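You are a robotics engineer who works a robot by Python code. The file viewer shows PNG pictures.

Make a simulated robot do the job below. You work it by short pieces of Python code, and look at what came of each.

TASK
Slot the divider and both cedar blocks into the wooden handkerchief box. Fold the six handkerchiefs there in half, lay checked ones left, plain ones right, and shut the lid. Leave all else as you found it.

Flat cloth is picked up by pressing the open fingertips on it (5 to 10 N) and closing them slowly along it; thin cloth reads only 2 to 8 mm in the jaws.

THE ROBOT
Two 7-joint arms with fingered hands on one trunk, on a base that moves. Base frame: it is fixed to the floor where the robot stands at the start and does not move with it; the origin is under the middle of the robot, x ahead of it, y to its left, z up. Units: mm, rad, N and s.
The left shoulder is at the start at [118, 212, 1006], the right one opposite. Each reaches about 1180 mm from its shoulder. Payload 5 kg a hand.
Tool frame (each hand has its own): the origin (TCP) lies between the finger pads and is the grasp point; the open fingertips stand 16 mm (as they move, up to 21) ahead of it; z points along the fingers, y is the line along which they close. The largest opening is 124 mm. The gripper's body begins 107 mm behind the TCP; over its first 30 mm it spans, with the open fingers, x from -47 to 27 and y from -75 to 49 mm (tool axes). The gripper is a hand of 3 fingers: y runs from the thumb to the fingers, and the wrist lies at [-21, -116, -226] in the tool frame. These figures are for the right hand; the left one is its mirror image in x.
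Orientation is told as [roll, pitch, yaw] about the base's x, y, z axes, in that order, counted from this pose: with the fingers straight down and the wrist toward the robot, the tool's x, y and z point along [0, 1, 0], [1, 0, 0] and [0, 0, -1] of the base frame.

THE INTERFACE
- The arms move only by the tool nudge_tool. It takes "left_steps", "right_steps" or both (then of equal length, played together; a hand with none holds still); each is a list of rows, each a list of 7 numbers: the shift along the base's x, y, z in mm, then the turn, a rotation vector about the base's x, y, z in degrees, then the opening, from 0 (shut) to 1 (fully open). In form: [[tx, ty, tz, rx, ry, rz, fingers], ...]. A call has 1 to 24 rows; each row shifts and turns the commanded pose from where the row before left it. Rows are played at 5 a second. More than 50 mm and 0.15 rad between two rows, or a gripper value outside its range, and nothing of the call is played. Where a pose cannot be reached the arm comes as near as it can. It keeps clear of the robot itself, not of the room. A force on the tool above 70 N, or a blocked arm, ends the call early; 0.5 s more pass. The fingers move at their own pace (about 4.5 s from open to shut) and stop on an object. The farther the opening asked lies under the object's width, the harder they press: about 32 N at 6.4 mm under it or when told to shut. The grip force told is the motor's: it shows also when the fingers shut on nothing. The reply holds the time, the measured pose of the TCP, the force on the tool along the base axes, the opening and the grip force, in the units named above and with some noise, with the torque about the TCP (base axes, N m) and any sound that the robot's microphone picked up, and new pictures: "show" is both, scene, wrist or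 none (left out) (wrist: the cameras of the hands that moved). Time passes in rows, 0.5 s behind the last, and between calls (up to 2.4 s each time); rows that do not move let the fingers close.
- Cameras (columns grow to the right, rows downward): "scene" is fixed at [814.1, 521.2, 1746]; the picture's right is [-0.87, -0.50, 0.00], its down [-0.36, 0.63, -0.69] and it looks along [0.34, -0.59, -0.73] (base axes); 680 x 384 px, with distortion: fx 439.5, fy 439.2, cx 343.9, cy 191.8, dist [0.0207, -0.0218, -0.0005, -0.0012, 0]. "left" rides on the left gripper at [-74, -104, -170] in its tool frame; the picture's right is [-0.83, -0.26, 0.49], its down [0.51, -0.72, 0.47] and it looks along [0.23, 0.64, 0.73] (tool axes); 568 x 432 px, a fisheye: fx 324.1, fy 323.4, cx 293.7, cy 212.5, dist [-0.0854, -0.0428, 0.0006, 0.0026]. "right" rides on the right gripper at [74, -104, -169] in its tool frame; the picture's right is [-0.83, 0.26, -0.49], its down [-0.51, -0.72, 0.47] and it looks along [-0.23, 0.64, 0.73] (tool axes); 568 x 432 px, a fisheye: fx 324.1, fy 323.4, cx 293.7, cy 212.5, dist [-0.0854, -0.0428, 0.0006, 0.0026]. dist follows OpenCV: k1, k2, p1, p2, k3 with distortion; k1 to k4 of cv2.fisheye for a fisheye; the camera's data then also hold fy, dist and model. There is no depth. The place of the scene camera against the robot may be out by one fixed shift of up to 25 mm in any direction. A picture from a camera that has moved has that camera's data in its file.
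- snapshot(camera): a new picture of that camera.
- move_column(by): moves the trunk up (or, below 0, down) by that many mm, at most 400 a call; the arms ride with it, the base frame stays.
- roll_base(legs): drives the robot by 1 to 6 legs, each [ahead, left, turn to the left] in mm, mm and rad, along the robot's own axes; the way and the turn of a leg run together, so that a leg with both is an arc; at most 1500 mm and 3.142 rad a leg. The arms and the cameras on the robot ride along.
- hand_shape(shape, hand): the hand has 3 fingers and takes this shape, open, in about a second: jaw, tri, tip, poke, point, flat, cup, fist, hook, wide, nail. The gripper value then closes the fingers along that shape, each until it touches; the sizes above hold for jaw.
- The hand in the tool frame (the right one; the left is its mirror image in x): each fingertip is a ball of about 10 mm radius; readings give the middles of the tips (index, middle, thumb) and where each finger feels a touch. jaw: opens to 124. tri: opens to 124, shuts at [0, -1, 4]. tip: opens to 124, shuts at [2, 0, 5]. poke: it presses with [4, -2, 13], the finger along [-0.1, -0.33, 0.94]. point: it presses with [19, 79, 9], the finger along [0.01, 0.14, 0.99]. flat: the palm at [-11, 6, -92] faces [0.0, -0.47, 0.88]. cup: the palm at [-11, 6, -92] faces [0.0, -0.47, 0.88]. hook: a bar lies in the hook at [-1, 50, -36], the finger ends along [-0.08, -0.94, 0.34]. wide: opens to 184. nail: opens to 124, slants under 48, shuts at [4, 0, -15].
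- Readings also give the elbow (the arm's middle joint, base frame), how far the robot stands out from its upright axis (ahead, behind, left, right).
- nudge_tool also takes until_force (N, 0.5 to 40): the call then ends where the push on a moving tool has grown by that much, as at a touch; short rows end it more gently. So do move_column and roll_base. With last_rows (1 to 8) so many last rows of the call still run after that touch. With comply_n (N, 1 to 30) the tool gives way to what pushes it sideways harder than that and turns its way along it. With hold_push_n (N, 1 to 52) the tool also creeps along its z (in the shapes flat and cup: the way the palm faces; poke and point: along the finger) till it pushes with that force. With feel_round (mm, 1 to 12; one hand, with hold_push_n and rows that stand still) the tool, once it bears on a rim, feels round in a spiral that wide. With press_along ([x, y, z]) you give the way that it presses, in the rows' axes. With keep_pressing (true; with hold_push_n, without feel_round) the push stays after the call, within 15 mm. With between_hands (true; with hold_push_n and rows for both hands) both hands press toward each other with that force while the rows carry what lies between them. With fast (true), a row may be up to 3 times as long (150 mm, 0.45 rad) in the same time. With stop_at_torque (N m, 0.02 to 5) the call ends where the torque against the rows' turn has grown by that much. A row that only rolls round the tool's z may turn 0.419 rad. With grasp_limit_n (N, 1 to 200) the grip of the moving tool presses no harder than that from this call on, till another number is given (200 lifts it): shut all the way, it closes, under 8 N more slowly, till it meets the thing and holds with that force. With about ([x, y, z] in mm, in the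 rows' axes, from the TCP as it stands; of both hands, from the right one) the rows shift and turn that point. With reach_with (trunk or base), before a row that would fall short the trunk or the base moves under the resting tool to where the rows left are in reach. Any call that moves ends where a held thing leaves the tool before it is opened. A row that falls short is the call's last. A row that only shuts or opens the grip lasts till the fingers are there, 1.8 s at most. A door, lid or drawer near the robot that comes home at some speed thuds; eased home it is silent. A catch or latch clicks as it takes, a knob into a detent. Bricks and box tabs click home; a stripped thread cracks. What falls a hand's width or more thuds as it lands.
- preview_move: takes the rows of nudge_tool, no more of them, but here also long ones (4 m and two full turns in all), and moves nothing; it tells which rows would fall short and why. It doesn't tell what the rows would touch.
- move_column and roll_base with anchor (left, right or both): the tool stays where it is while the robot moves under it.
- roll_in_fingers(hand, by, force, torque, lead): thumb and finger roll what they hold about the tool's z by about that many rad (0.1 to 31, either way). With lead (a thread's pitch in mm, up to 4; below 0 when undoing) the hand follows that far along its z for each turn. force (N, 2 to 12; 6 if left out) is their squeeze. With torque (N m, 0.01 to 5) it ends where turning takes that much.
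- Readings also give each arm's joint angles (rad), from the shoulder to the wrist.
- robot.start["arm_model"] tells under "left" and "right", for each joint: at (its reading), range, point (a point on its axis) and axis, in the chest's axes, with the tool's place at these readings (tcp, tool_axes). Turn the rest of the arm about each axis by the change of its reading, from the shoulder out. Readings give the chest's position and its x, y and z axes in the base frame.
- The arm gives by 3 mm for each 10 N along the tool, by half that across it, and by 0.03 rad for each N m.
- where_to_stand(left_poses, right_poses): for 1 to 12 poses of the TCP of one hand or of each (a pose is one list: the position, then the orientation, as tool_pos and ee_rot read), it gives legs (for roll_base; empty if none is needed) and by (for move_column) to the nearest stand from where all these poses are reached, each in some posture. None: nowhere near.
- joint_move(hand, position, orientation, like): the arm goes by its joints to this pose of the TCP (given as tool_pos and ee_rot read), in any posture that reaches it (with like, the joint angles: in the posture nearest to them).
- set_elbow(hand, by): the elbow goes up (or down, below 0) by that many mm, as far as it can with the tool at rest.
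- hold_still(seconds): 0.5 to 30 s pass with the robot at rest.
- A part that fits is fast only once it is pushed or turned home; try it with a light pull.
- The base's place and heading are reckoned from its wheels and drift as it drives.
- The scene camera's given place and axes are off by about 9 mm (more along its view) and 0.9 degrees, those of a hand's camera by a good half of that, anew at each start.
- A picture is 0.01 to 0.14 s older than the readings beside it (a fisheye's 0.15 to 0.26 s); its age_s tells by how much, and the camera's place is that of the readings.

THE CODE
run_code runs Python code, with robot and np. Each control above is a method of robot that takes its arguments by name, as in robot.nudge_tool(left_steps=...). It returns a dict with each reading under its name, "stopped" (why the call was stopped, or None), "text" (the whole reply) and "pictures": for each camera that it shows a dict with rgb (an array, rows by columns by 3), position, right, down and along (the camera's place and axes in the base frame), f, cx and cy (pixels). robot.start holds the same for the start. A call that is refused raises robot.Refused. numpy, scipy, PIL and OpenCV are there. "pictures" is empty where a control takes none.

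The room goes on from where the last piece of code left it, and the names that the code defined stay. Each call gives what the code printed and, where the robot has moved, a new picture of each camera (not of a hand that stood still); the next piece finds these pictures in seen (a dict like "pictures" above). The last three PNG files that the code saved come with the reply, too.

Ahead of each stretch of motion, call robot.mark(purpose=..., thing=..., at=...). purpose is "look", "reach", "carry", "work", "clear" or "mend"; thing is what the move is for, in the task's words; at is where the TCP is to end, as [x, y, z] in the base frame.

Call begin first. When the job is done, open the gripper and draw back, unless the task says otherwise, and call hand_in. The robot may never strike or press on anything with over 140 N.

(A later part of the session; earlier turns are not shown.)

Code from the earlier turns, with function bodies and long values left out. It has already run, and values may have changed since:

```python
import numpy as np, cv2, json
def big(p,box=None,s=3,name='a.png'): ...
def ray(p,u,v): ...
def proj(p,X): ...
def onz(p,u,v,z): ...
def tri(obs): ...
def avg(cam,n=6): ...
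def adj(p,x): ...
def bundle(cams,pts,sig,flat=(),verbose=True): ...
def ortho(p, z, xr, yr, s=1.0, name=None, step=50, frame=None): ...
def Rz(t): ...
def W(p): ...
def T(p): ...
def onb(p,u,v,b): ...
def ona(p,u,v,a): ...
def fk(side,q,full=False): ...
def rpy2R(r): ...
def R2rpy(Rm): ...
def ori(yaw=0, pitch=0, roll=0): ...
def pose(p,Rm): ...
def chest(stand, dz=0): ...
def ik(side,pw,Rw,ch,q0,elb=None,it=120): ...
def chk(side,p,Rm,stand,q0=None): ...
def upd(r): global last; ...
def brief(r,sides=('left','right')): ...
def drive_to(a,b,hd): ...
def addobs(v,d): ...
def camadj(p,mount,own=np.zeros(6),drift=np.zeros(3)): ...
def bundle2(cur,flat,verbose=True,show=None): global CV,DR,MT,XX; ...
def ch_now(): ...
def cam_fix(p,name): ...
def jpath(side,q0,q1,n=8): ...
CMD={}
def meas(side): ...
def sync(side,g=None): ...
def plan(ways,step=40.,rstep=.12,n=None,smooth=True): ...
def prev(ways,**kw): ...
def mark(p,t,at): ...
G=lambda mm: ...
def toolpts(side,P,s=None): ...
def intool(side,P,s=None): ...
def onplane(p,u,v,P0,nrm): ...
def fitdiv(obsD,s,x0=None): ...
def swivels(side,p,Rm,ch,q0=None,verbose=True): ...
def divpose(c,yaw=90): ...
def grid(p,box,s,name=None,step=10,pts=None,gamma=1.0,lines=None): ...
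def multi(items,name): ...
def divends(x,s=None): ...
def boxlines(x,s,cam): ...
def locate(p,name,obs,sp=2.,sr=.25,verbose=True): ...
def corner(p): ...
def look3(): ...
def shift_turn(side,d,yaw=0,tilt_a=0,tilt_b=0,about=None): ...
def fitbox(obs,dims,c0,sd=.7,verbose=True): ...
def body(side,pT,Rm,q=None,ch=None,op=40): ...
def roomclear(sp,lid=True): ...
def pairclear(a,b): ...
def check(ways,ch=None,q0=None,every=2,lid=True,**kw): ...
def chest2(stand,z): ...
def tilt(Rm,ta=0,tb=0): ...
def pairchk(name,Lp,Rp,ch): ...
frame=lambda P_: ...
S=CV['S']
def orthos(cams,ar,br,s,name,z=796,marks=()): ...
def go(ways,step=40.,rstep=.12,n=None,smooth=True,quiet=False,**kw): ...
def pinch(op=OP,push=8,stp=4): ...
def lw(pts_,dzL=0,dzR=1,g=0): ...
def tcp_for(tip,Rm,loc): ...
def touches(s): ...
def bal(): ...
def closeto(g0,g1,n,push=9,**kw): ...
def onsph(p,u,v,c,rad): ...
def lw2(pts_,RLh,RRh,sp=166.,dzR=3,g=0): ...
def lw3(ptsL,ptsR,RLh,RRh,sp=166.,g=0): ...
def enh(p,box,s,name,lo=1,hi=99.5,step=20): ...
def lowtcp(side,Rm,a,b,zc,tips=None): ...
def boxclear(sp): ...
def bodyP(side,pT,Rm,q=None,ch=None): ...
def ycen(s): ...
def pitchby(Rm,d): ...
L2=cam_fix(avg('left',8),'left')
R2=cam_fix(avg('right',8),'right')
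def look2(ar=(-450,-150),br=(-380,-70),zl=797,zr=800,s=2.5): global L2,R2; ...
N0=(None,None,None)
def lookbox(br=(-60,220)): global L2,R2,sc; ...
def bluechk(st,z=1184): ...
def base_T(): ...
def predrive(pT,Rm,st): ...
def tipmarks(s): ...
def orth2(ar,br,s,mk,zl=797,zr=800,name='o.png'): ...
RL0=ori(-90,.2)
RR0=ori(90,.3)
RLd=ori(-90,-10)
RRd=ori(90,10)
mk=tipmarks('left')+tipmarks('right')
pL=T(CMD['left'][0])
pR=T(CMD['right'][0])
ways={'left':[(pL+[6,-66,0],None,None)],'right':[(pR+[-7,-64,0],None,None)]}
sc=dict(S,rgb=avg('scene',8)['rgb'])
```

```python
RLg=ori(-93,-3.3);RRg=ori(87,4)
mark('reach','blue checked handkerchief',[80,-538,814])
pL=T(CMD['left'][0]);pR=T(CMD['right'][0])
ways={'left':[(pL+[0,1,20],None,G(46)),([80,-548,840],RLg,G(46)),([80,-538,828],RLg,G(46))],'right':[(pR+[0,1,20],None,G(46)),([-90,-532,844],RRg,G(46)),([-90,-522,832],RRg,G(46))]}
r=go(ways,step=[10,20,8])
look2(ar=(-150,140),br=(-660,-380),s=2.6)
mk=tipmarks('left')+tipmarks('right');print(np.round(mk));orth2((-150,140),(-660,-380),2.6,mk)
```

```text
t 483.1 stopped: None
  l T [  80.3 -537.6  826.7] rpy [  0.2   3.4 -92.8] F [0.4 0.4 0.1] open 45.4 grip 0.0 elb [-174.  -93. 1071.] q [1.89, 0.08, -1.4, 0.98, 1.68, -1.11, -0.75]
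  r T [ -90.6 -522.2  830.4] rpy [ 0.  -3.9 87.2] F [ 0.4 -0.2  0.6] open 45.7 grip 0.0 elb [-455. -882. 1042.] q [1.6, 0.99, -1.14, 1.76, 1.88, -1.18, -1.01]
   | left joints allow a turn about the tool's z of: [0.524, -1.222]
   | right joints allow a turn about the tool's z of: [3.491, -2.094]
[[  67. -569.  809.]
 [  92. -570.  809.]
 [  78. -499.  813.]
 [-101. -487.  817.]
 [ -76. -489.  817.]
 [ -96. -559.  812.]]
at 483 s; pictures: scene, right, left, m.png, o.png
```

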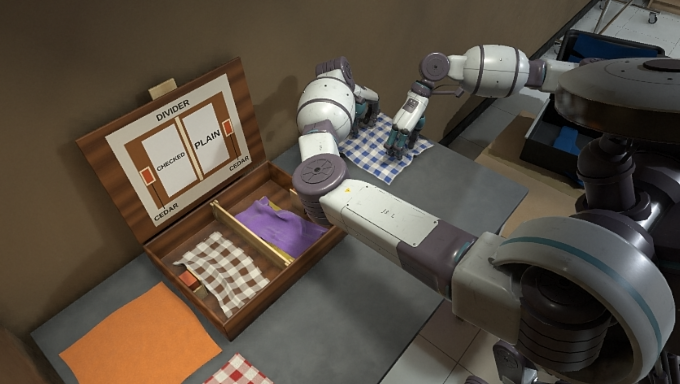

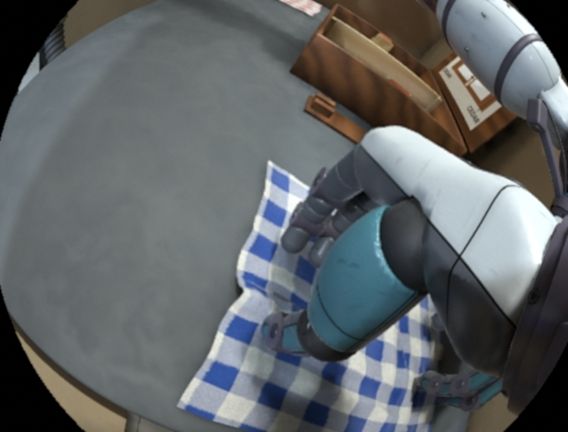

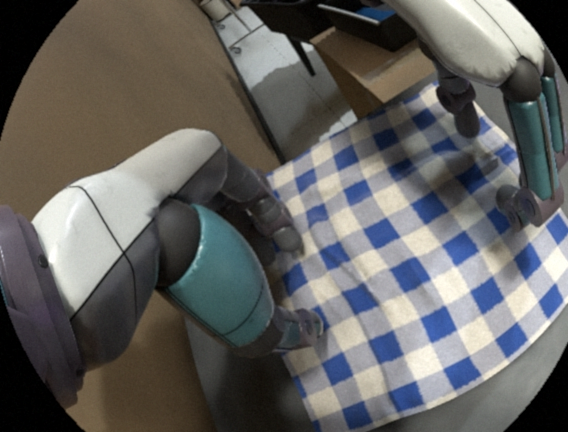

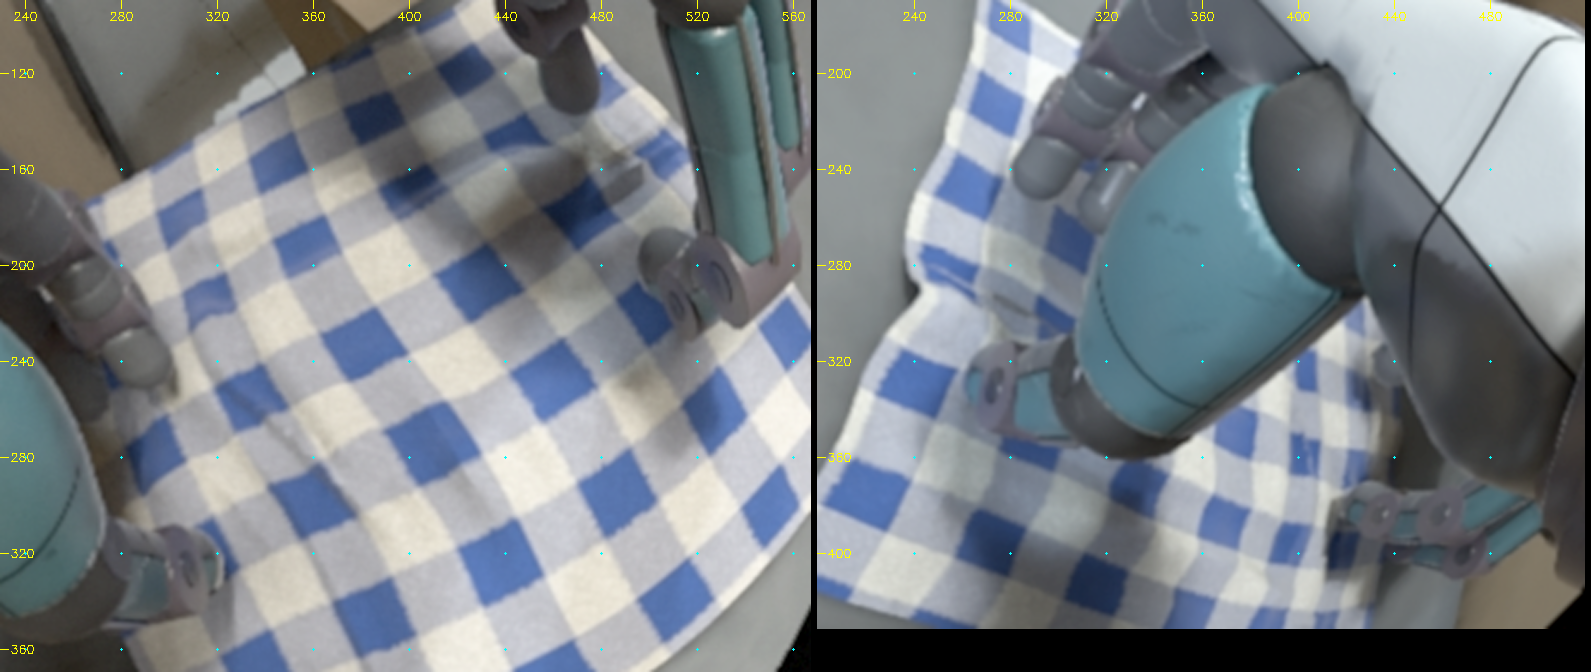

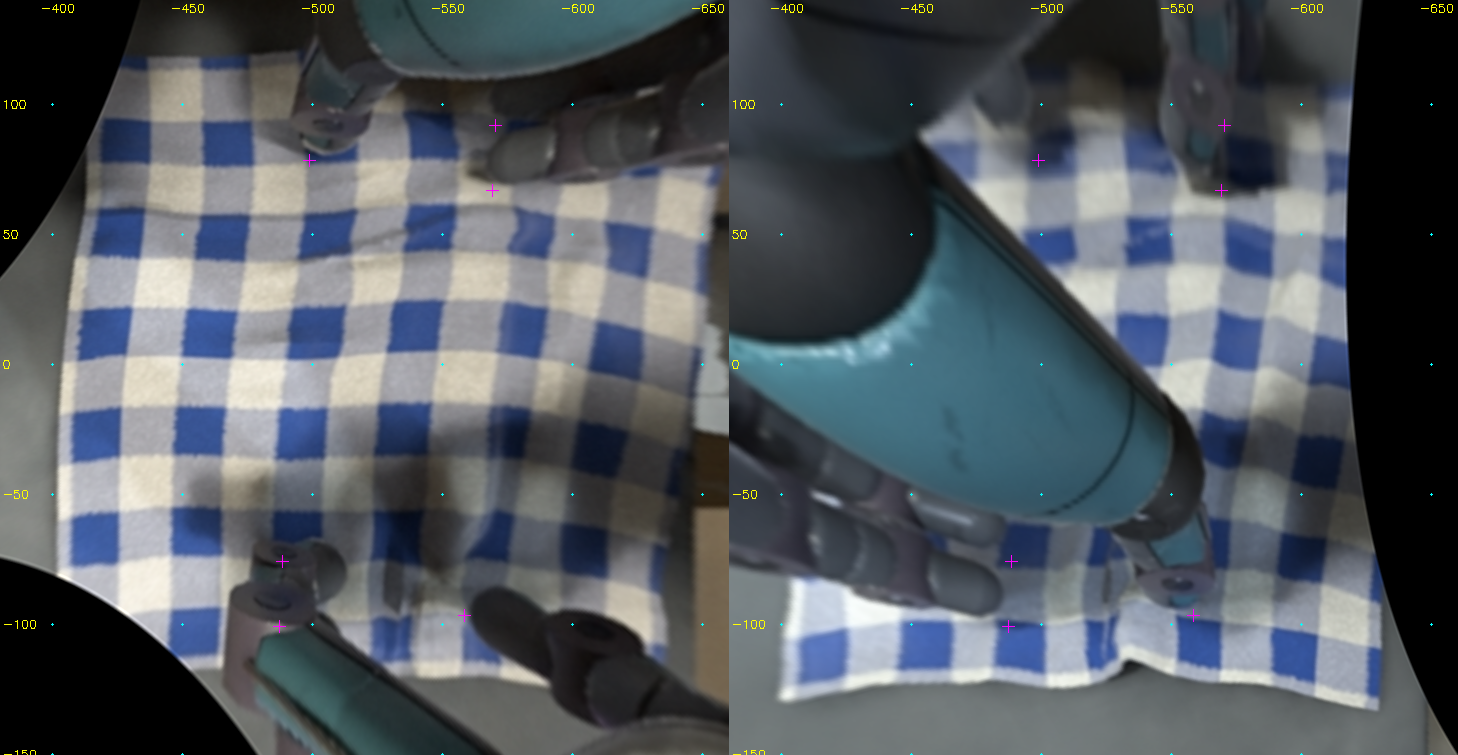

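```python
r=go({'left':[([80,-550,823],None,None),([80,-550.5,819],None,None)],'right':[([-90,-523,826],None,None),([-90,-523,823],None,None)]},n=[2,1],quiet=True)
r=go({'left':[N0],'right':[N0]},n=[5],hold_push_n=7,press_along=[0,0,-1]);bal()
mark('work','blue checked handkerchief',[86,-515,814])
pL=T(CMD['left'][0]);pR=T(CMD['right'][0])
r=go({'left':[(pL+[3.5,18,0],None,None)],'right':[(pR+[-1.5,16,0],None,None)]},step=5,hold_push_n=7,press_along=[0,0,-1]);bal()
look2(ar=(-150,140),br=(-660,-380),s=2.6)
mk=tipmarks('left')+tipmarks('right');print(np.round(mk));orth2((-150,140),(-660,-380),2.6,mk)
```

```text
t 485.2 stopped: None
  l T [  80.  -551.   814.3] rpy [  0.2   3.  -92.7] F [ 1.4 -0.1  6.1] open 45.6 grip 0.0 elb [-178. -109. 1063.] q [1.88, 0.05, -1.4, 0.93, 1.67, -1.1, -0.77]
  r T [ -90.9 -524.1  817.9] rpy [-0.1 -3.6 87.2] F [ 0.2 -0.3  6. ] open 45.8 grip 0.1 elb [-457. -880. 1037.] q [1.58, 0.99, -1.14, 1.75, 1.87, -1.18, -1.03]
   | left_mean force: [0.81, -0.15, 4.04]
   | left_touch: [[-12.5, 34.1, 16.4], -, -]
   | right_mean force: [0.29, -0.59, 3.91]
   | right_touch: [-, -, [5.6, -39.7, 15.6]]
   | left joints allow a turn about the tool's z of: [0.524, -1.222]
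   | right joints allow a turn about the tool's z of: [3.491, -1.92]
left F [ 1.5 -0.3 -6.1] load centre y 46 [True, False, False] open 45.6  [[-8.0, 32.0, 4.5], [15.0, 33.7, 5.4], [-0.4, -33.1, 3.3]]
right F [-0.2  0.1 -6. ] load centre y -43 [False, False, True] open 45.8  [[9.1, 32.6, 5.6], [-14.8, 32.0, 4.8], [-0.2, -33.8, 3.7]]
t 486.5 stopped: None
  l T [  82.6 -534.9  814.5] rpy [  0.1   2.6 -92.8] F [ 0.1 -4.6  7.6] open 45.8 grip 0.2 elb [-177.  -94. 1060.] q [1.87, 0.08, -1.38, 0.96, 1.67, -1.1, -0.78]
  r T [ -91.4 -510.   817.7] rpy [-0.1 -3.4 87.1] F [ 0.4 -3.9  7.2] open 46.8 grip 0.0 elb [-450. -876. 1034.] q [1.58, 0.97, -1.14, 1.77, 1.85, -1.17, -1.0]
   | left_touch: [[-13.4, 36.2, 17.3], -, -]
   | right_touch: [-, -, [5.0, -40.3, 15.8]]
   | left joints allow a turn about the tool's z of: [0.524, -1.222]
   | right joints allow a turn about the tool's z of: [3.316, -1.92]
left F [ 0.4  4.2 -7.8] load centre y 34 [True, False, False] open 45.8  [[-7.6, 34.7, 5.4], [15.0, 33.7, 5.4], [0.0, -34.3, 4.1]]
right F [-0.6 -3.4 -7.4] load centre y -43 [False, False, True] open 46.8  [[9.1, 32.6, 5.6], [-14.8, 32.0, 4.8], [0.1, -35.1, 4.2]]
[[  69. -567.  797.]
 [  94. -568.  797.]
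 [  81. -496.  800.]
 [-102. -475.  804.]
 [ -77. -476.  804.]
 [ -97. -547.  799.]]
at 487 s; pictures: scene, right, left, m.png, o.png
```

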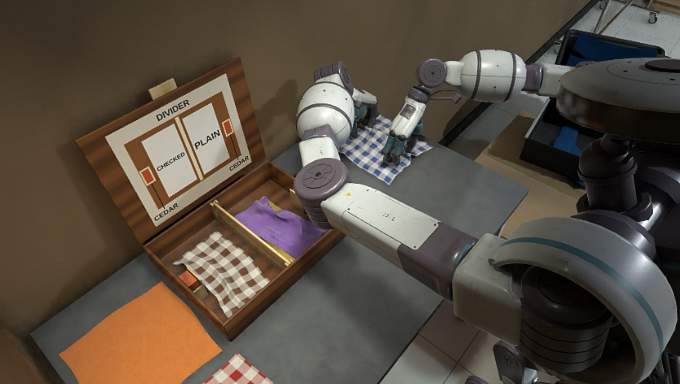

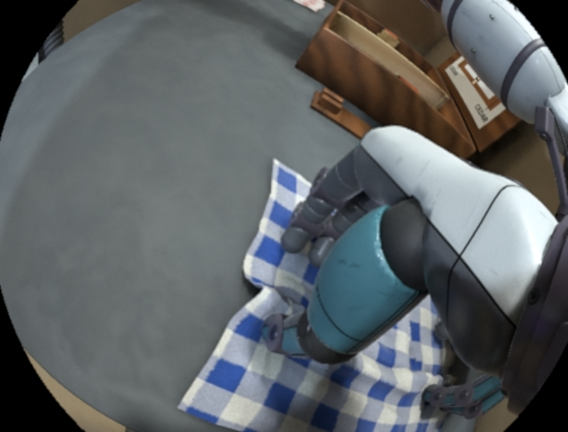

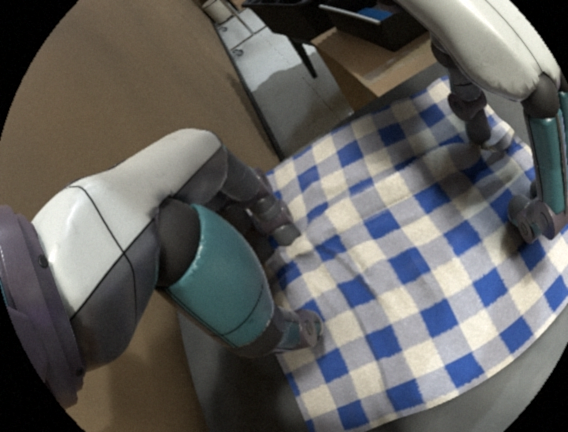

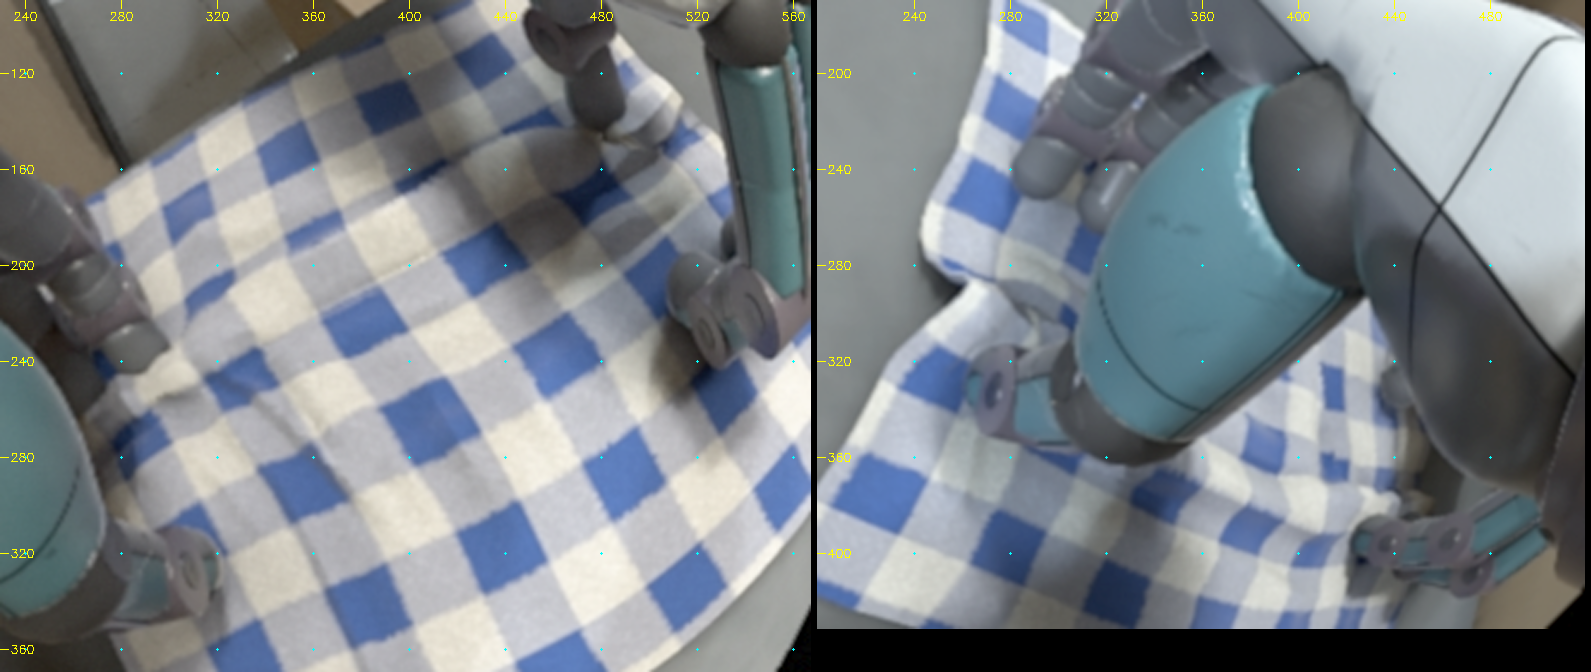

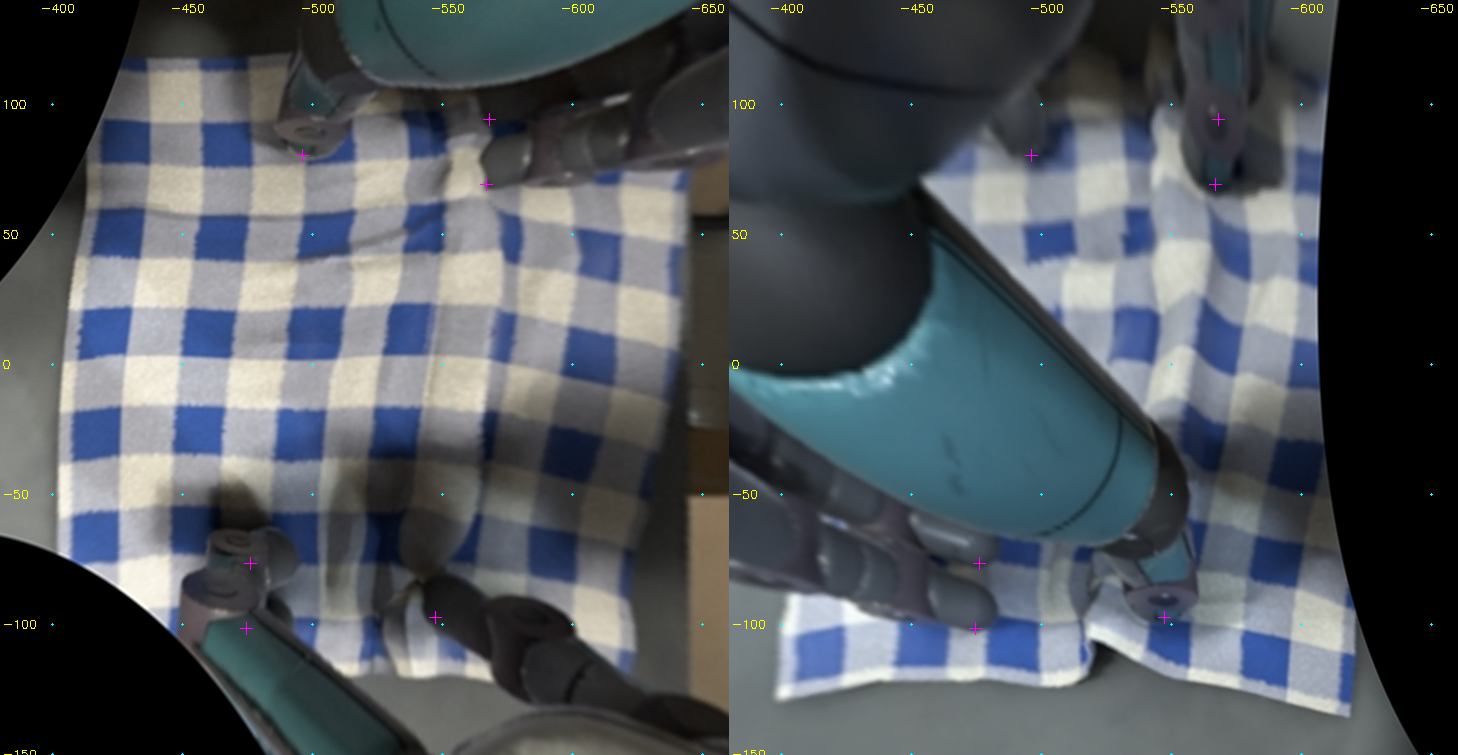

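```python
pL=T(CMD['left'][0]);pR=T(CMD['right'][0])
r=go({'left':[(pL+[3,24,0],None,None)],'right':[(pR+[0,18,0],None,None)]},step=5,hold_push_n=7,press_along=[0,0,-1]);bal()
look2(ar=(-150,140),br=(-660,-380),s=2.6)
mk=tipmarks('left')+tipmarks('right');print(np.round(mk));orth2((-150,140),(-660,-380),2.6,mk)
```

```text
t 488.0 stopped: None
  l T [  86.2 -509.6  814.6] rpy [  0.2   2.8 -92.8] F [-1.2 -0.6  8.1] open 44.8 grip 0.1 elb [-176.  -71. 1057.] q [1.86, 0.13, -1.37, 1.0, 1.67, -1.11, -0.78]
  r T [ -92.2 -490.7  817.7] rpy [-0.1 -3.4 87.2] F [ 0.2 -3.7  6.9] open 45.7 grip 0.0 elb [-442. -870. 1030.] q [1.58, 0.95, -1.15, 1.78, 1.83, -1.16, -0.96]
   | right_touch: [-, -, [4.6, -38.1, 15.1]]
   | left joints allow a turn about the tool's z of: [0.698, -1.222]
   | right joints allow a turn about the tool's z of: [3.316, -2.094]
left F [-1.1  0.3 -8.1] load centre y 47 [False, False, False] open 44.8  [[-8.8, 32.6, 5.2], [16.1, 30.9, 4.7], [0.0, -34.3, 4.1]]
right F [-0.4 -3.3 -7.1] load centre y -36 [False, False, True] open 45.7  [[9.1, 32.6, 5.6], [-14.8, 32.0, 4.8], [0.4, -34.1, 2.8]]
[[  73. -541.  797.]
 [  98. -542.  797.]
 [  84. -471.  800.]
 [-102. -456.  804.]
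 [ -78. -457.  804.]
 [ -98. -527.  799.]]
at 488 s; pictures: scene, right, left, m.png, o.png
```

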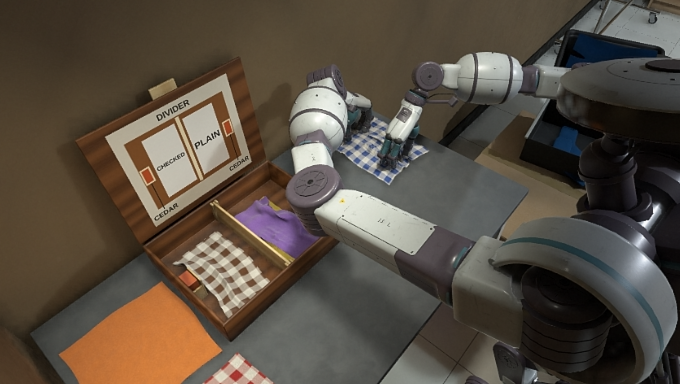

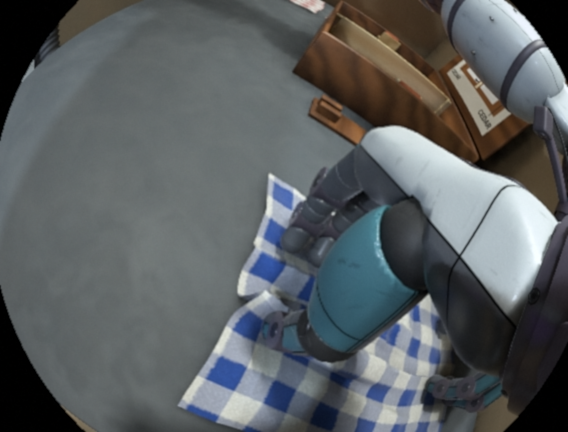

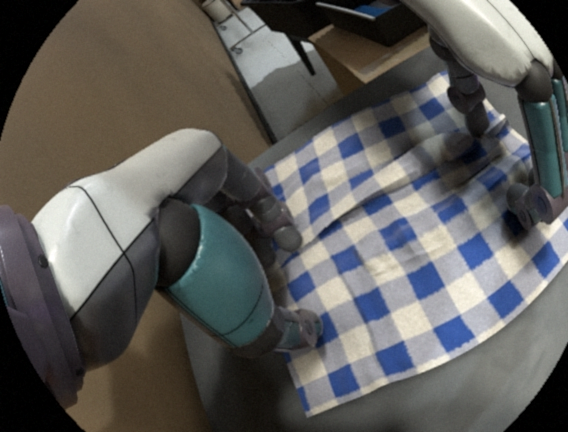

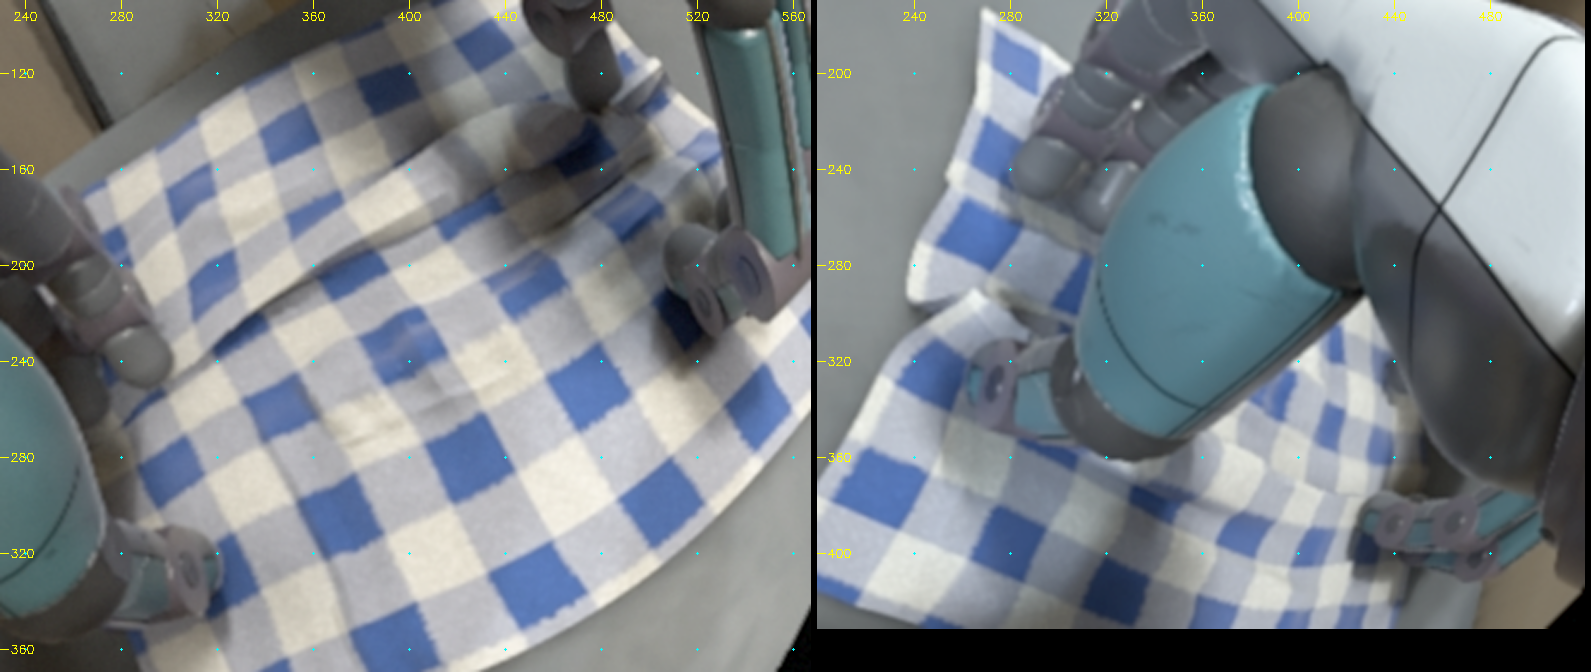

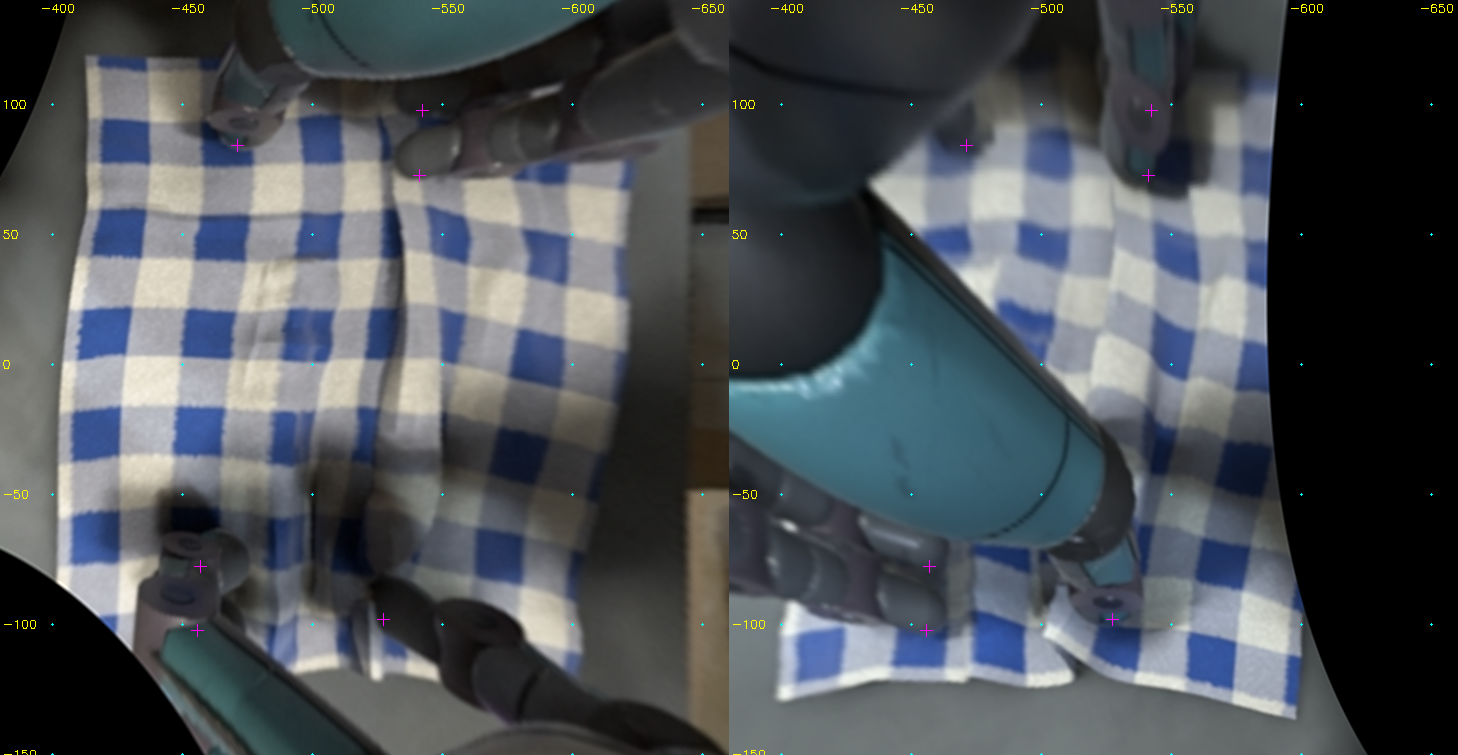

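```python
RLd=ori(-90,-7);RRd=ori(90,7.5)
mark('mend','blue checked handkerchief',[88,-340,816])
pL=T(CMD['left'][0]);pR=T(CMD['right'][0])
ways={'left':[(pL+[0,0,30],None,G(46)),([86,-416,848],RLd,G(28)),([86,-402,821],RLd,G(28))],'right':[(pR+[0,0,30],None,G(46)),([-92,-400,852],RRd,G(28)),([-92,-386,825],RRd,G(28))]}
r=go(ways,step=[12,25,10],quiet=True)
r=go({'left':[N0],'right':[N0]},n=[5],hold_push_n=6,press_along=[0,0,-1]);bal()
look2(ar=(-150,140),br=(-640,-360),s=2.6)
mk=tipmarks('left')+tipmarks('right');print(np.round(mk));orth2((-150,140),(-640,-360),2.6,mk)
```

```text
t 492.4 stopped: None
  l T [  86.  -402.6  815.4] rpy [  0.    6.5 -90.1] F [ 0.4 -0.2  7.2] open 27.7 grip 0.0 elb [-182.   22. 1059.] q [1.86, 0.32, -1.38, 1.19, 1.64, -1.16, -0.71]
  r T [ -92.3 -387.2  819.6] rpy [-0.1 -7.5 90. ] F [ 0.8 -0.6  4.1] open 28.0 grip 0.0 elb [-398. -829. 1003.] q [1.58, 0.81, -1.16, 1.8, 1.78, -1.11, -0.87]
   | left_mean force: [0.44, 0.02, 4.15]
   | left_touch: [[-12.7, 22.9, 15.9], -, -]
   | right_mean force: [0.62, -0.69, 2.71]
   | right_touch: [-, -, [4.4, -28.7, 15.6]]
   | left joints allow a turn about the tool's z of: [1.047, -1.222]
   | right joints allow a turn about the tool's z of: [3.316, -1.92]
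left F [ 0.4 -0.6 -7.2] load centre y 27 [True, False, False] open 27.7  [[-8.3, 23.0, 5.2], [16.3, 23.5, 4.8], [0.4, -25.3, 2.5]]
right F [-0.8 -0.  -4.1] load centre y -28 [False, False, True] open 28.0  [[9.0, 22.7, 5.3], [-15.0, 23.7, 5.2], [-0.2, -25.6, 2.8]]
[[  74. -425.  797.]
 [  99. -425.  797.]
 [  82. -372.  803.]
 [-104. -361.  807.]
 [ -79. -361.  807.]
 [ -96. -414.  800.]]
at 492 s; pictures: scene, right, left, m.png, o.png
```

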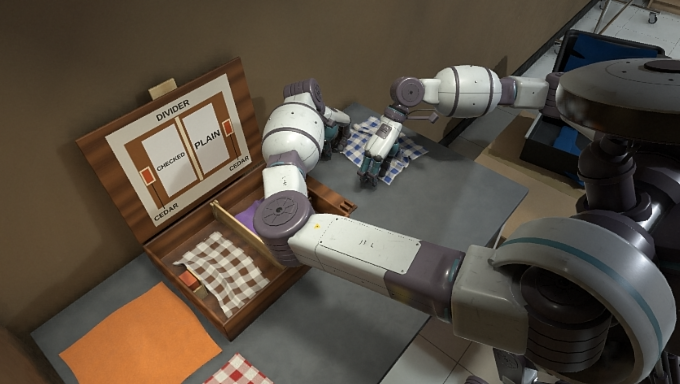

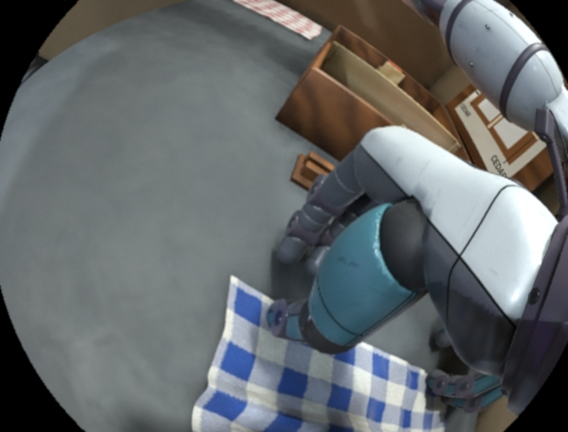

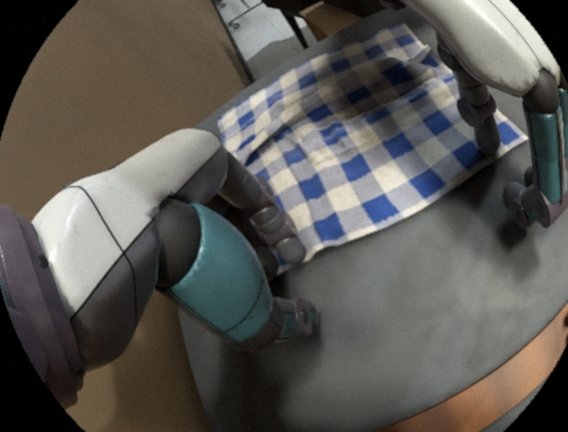

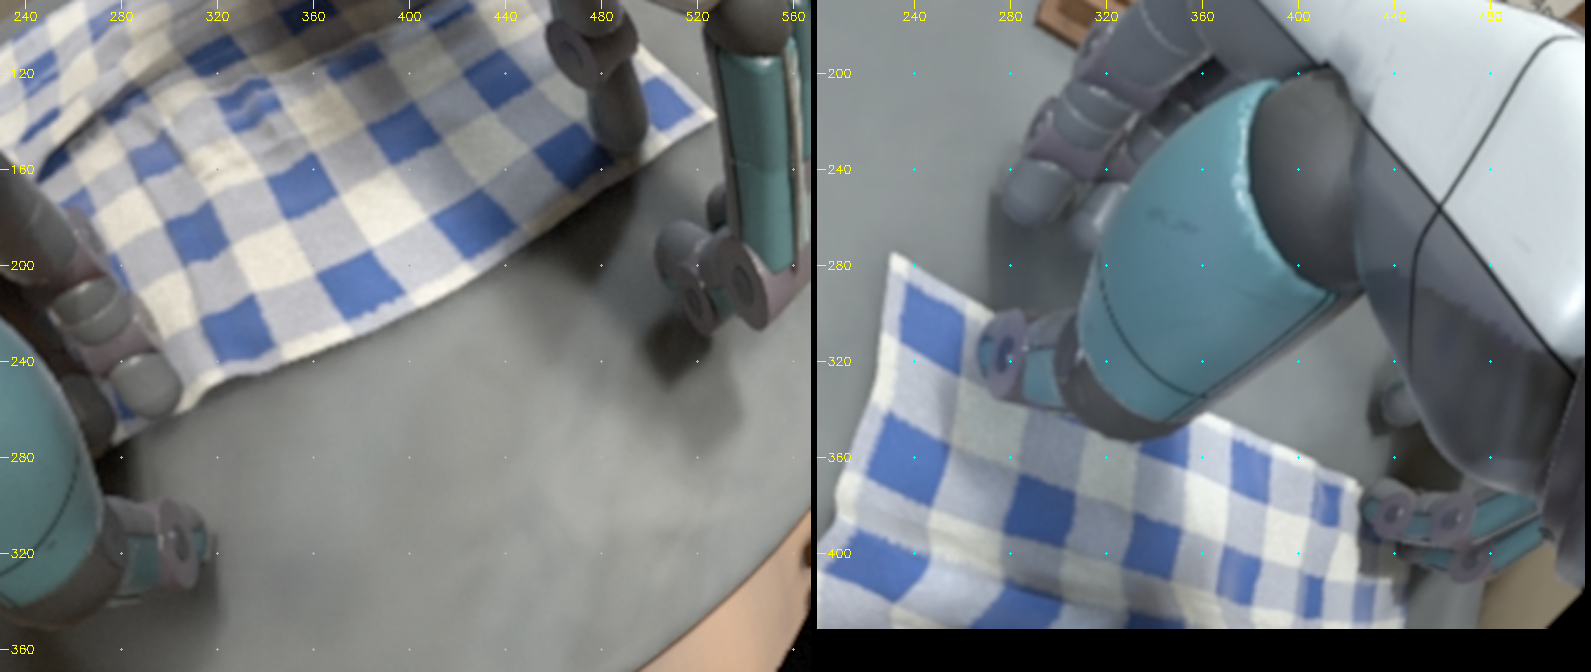

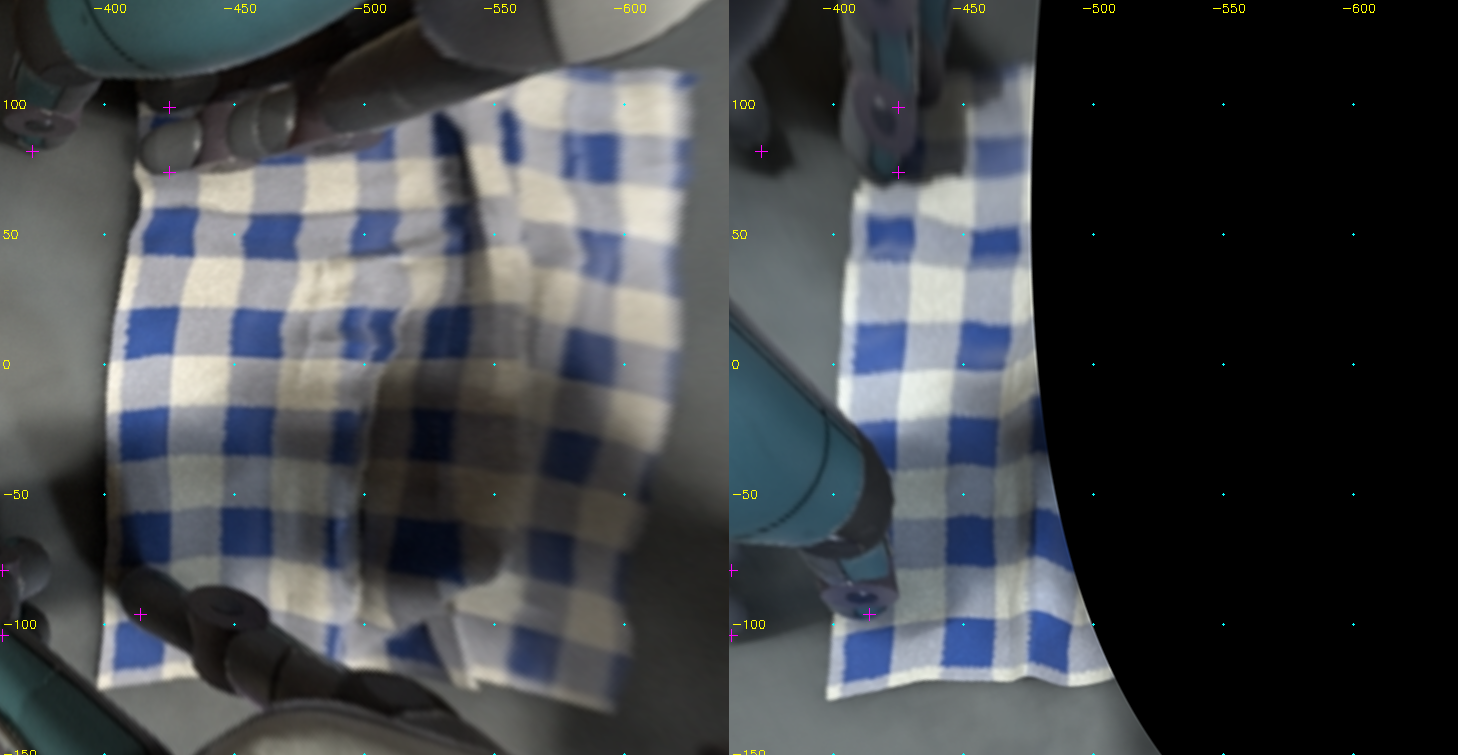

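```python
pL=T(CMD['left'][0]);pR=T(CMD['right'][0])
r=go({'left':[(pL+[5,68,0],None,None)],'right':[(pR+[-7,62,0],None,None)]},step=7,hold_push_n=6,press_along=[0,0,-1]);bal()
look2(ar=(-150,140),br=(-620,-340),s=2.6)
sc=dict(S,rgb=avg('scene',6)['rgb']);multi([(L2,(200,0,540,260),2.6,dict(step=40,gamma=.9)),(sc,(320,100,450,210),5.6,dict(step=20,gamma=.9))],'m.png')
```

```text
t 494.9 stopped: None
  l T [  90.7 -336.5  816.3] rpy [  0.    6.5 -90. ] F [ 0.4 -3.6  6.6] open 28.9 grip 0.0 elb [-194.   72. 1055.] q [1.84, 0.43, -1.34, 1.25, 1.65, -1.19, -0.76]
  r T [ -99.1 -326.5  819.9] rpy [-0.1 -7.2 89.9] F [ 0.4 -3.4  6.7] open 27.5 grip 0.2 elb [-372. -798.  992.] q [1.59, 0.72, -1.18, 1.83, 1.7, -1.08, -0.75]
   | left_touch: [[-14.5, 28.5, 16.6], -, -]
   | right_touch: [-, -, [4.1, -29.8, 15.9]]
   | left joints allow a turn about the tool's z of: [1.571, -2.094]
   | right joints allow a turn about the tool's z of: [3.142, -2.618]
left F [ 0.4  2.8 -7. ] load centre y 30 [True, False, False] open 28.9  [[-9.5, 26.2, 5.5], [15.9, 24.2, 5.0], [0.4, -25.3, 2.5]]
right F [-0.5 -2.5 -7.1] load centre y -32 [False, False, True] open 27.5  [[9.0, 22.7, 5.3], [-15.0, 23.7, 5.2], [0.7, -24.0, 3.8]]
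at 495 s; pictures: scene, right, left, o.png, m.png
```

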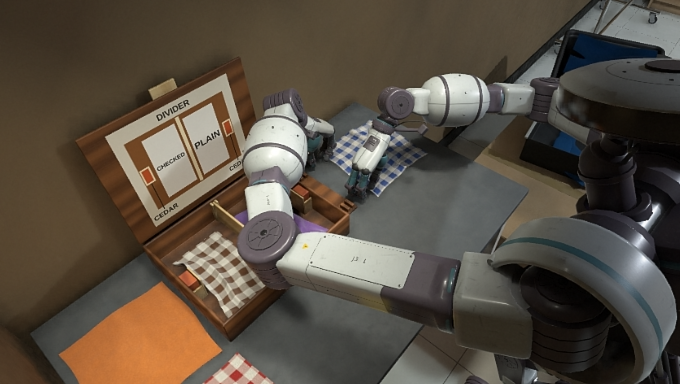

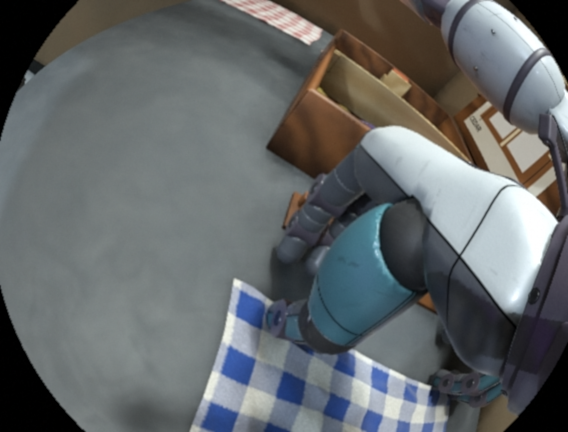

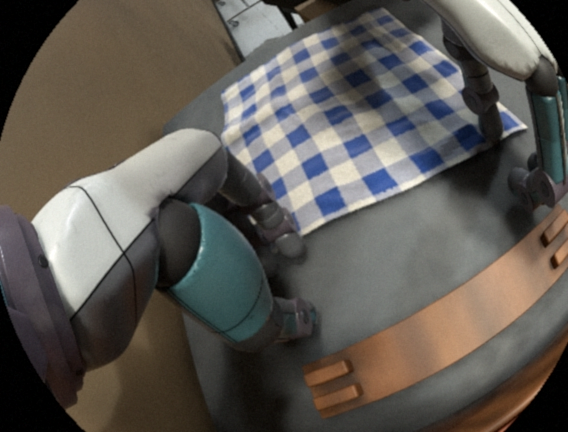

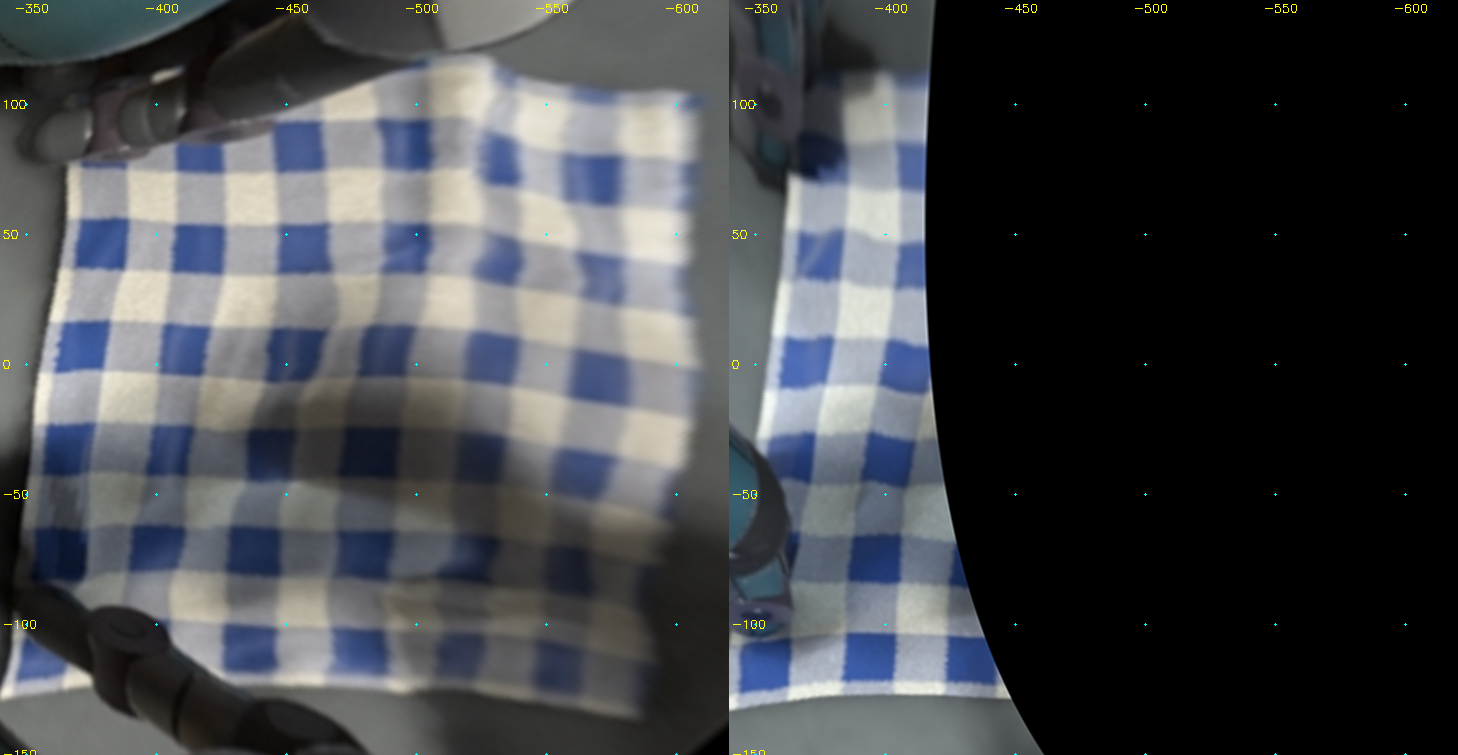

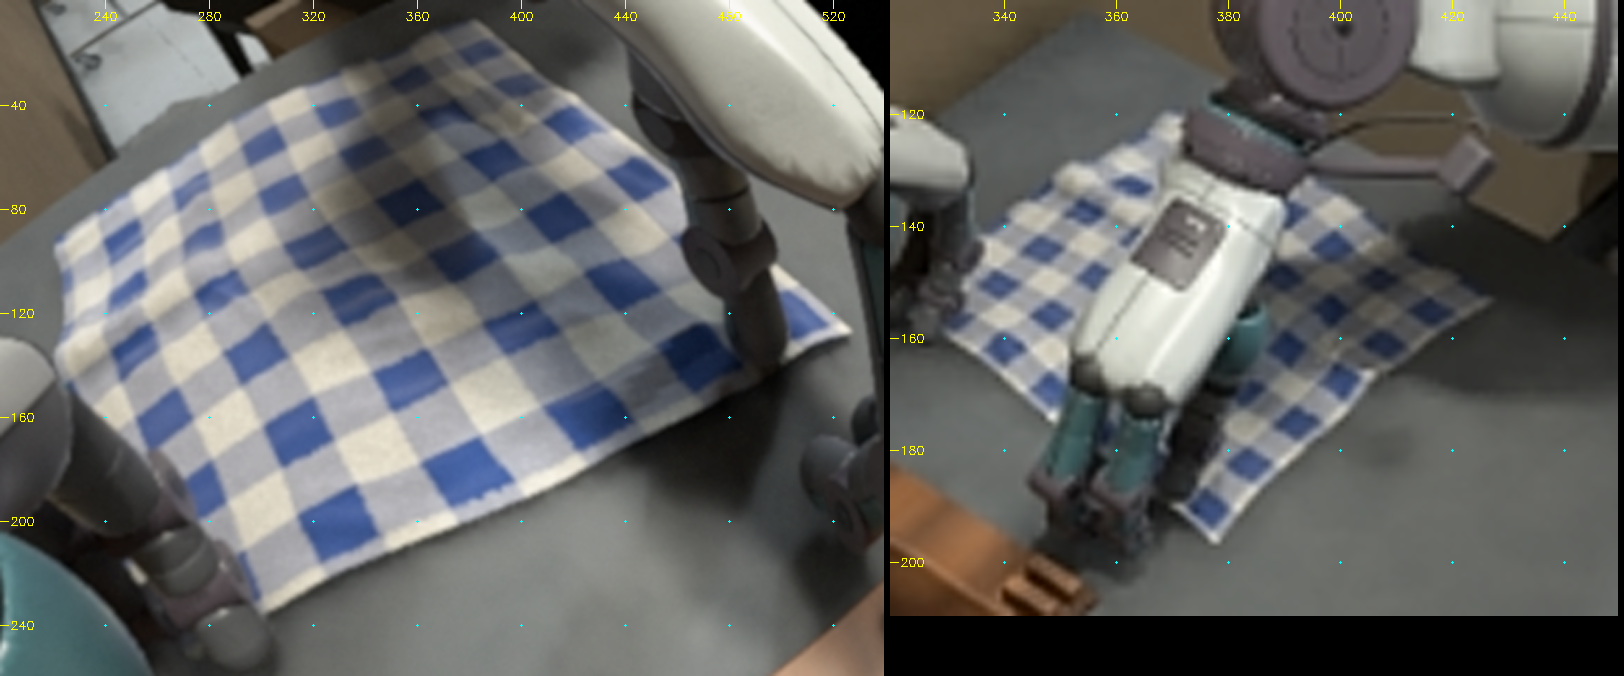

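```python
RLg=ori(-96,-3.3);RRg=ori(84,4)
mark('reach','blue checked handkerchief',[77,-481,814])
pL=T(CMD['left'][0]);pR=T(CMD['right'][0])
ways={'left':[(pL+[0,-1,22],None,G(46)),([77,-465,843],RLg,G(46)),([77,-480,828],RLg,G(46))],'right':[(pR+[0,-1,22],None,G(46)),([-90,-444,847],RRg,G(46)),([-90,-459,831],RRg,G(46))]}
r=go(ways,step=[11,28,8])
look2(ar=(-150,140),br=(-620,-340),s=2.6)
mk=tipmarks('left')+tipmarks('right');print(np.round(mk));orth2((-150,140),(-620,-340),2.6,mk,zl=798)
```

```text
t 497.6 stopped: None
  l T [  77.4 -479.3  824.7] rpy [  0.    3.5 -95.9] F [ 0.4  0.3 -0.1] open 46.0 grip 0.0 elb [-177.  -42. 1054.] q [1.85, 0.19, -1.34, 1.08, 1.66, -1.17, -0.8]
  r T [ -89.8 -459.6  830.3] rpy [ 0.  -4.1 84.1] F [ 0.3 -0.1  0.9] open 44.2 grip 0.0 elb [-434. -862. 1023.] q [1.58, 0.92, -1.12, 1.82, 1.77, -1.13, -0.83]
   | left joints allow a turn about the tool's z of: [0.873, -1.222]
   | right joints allow a turn about the tool's z of: [3.316, -2.094]
[[  62. -510.  807.]
 [  87. -513.  807.]
 [  77. -440.  811.]
 [ -98. -425.  817.]
 [ -73. -427.  817.]
 [ -98. -495.  812.]]
at 498 s; pictures: scene, right, left, m.png, o.png
```

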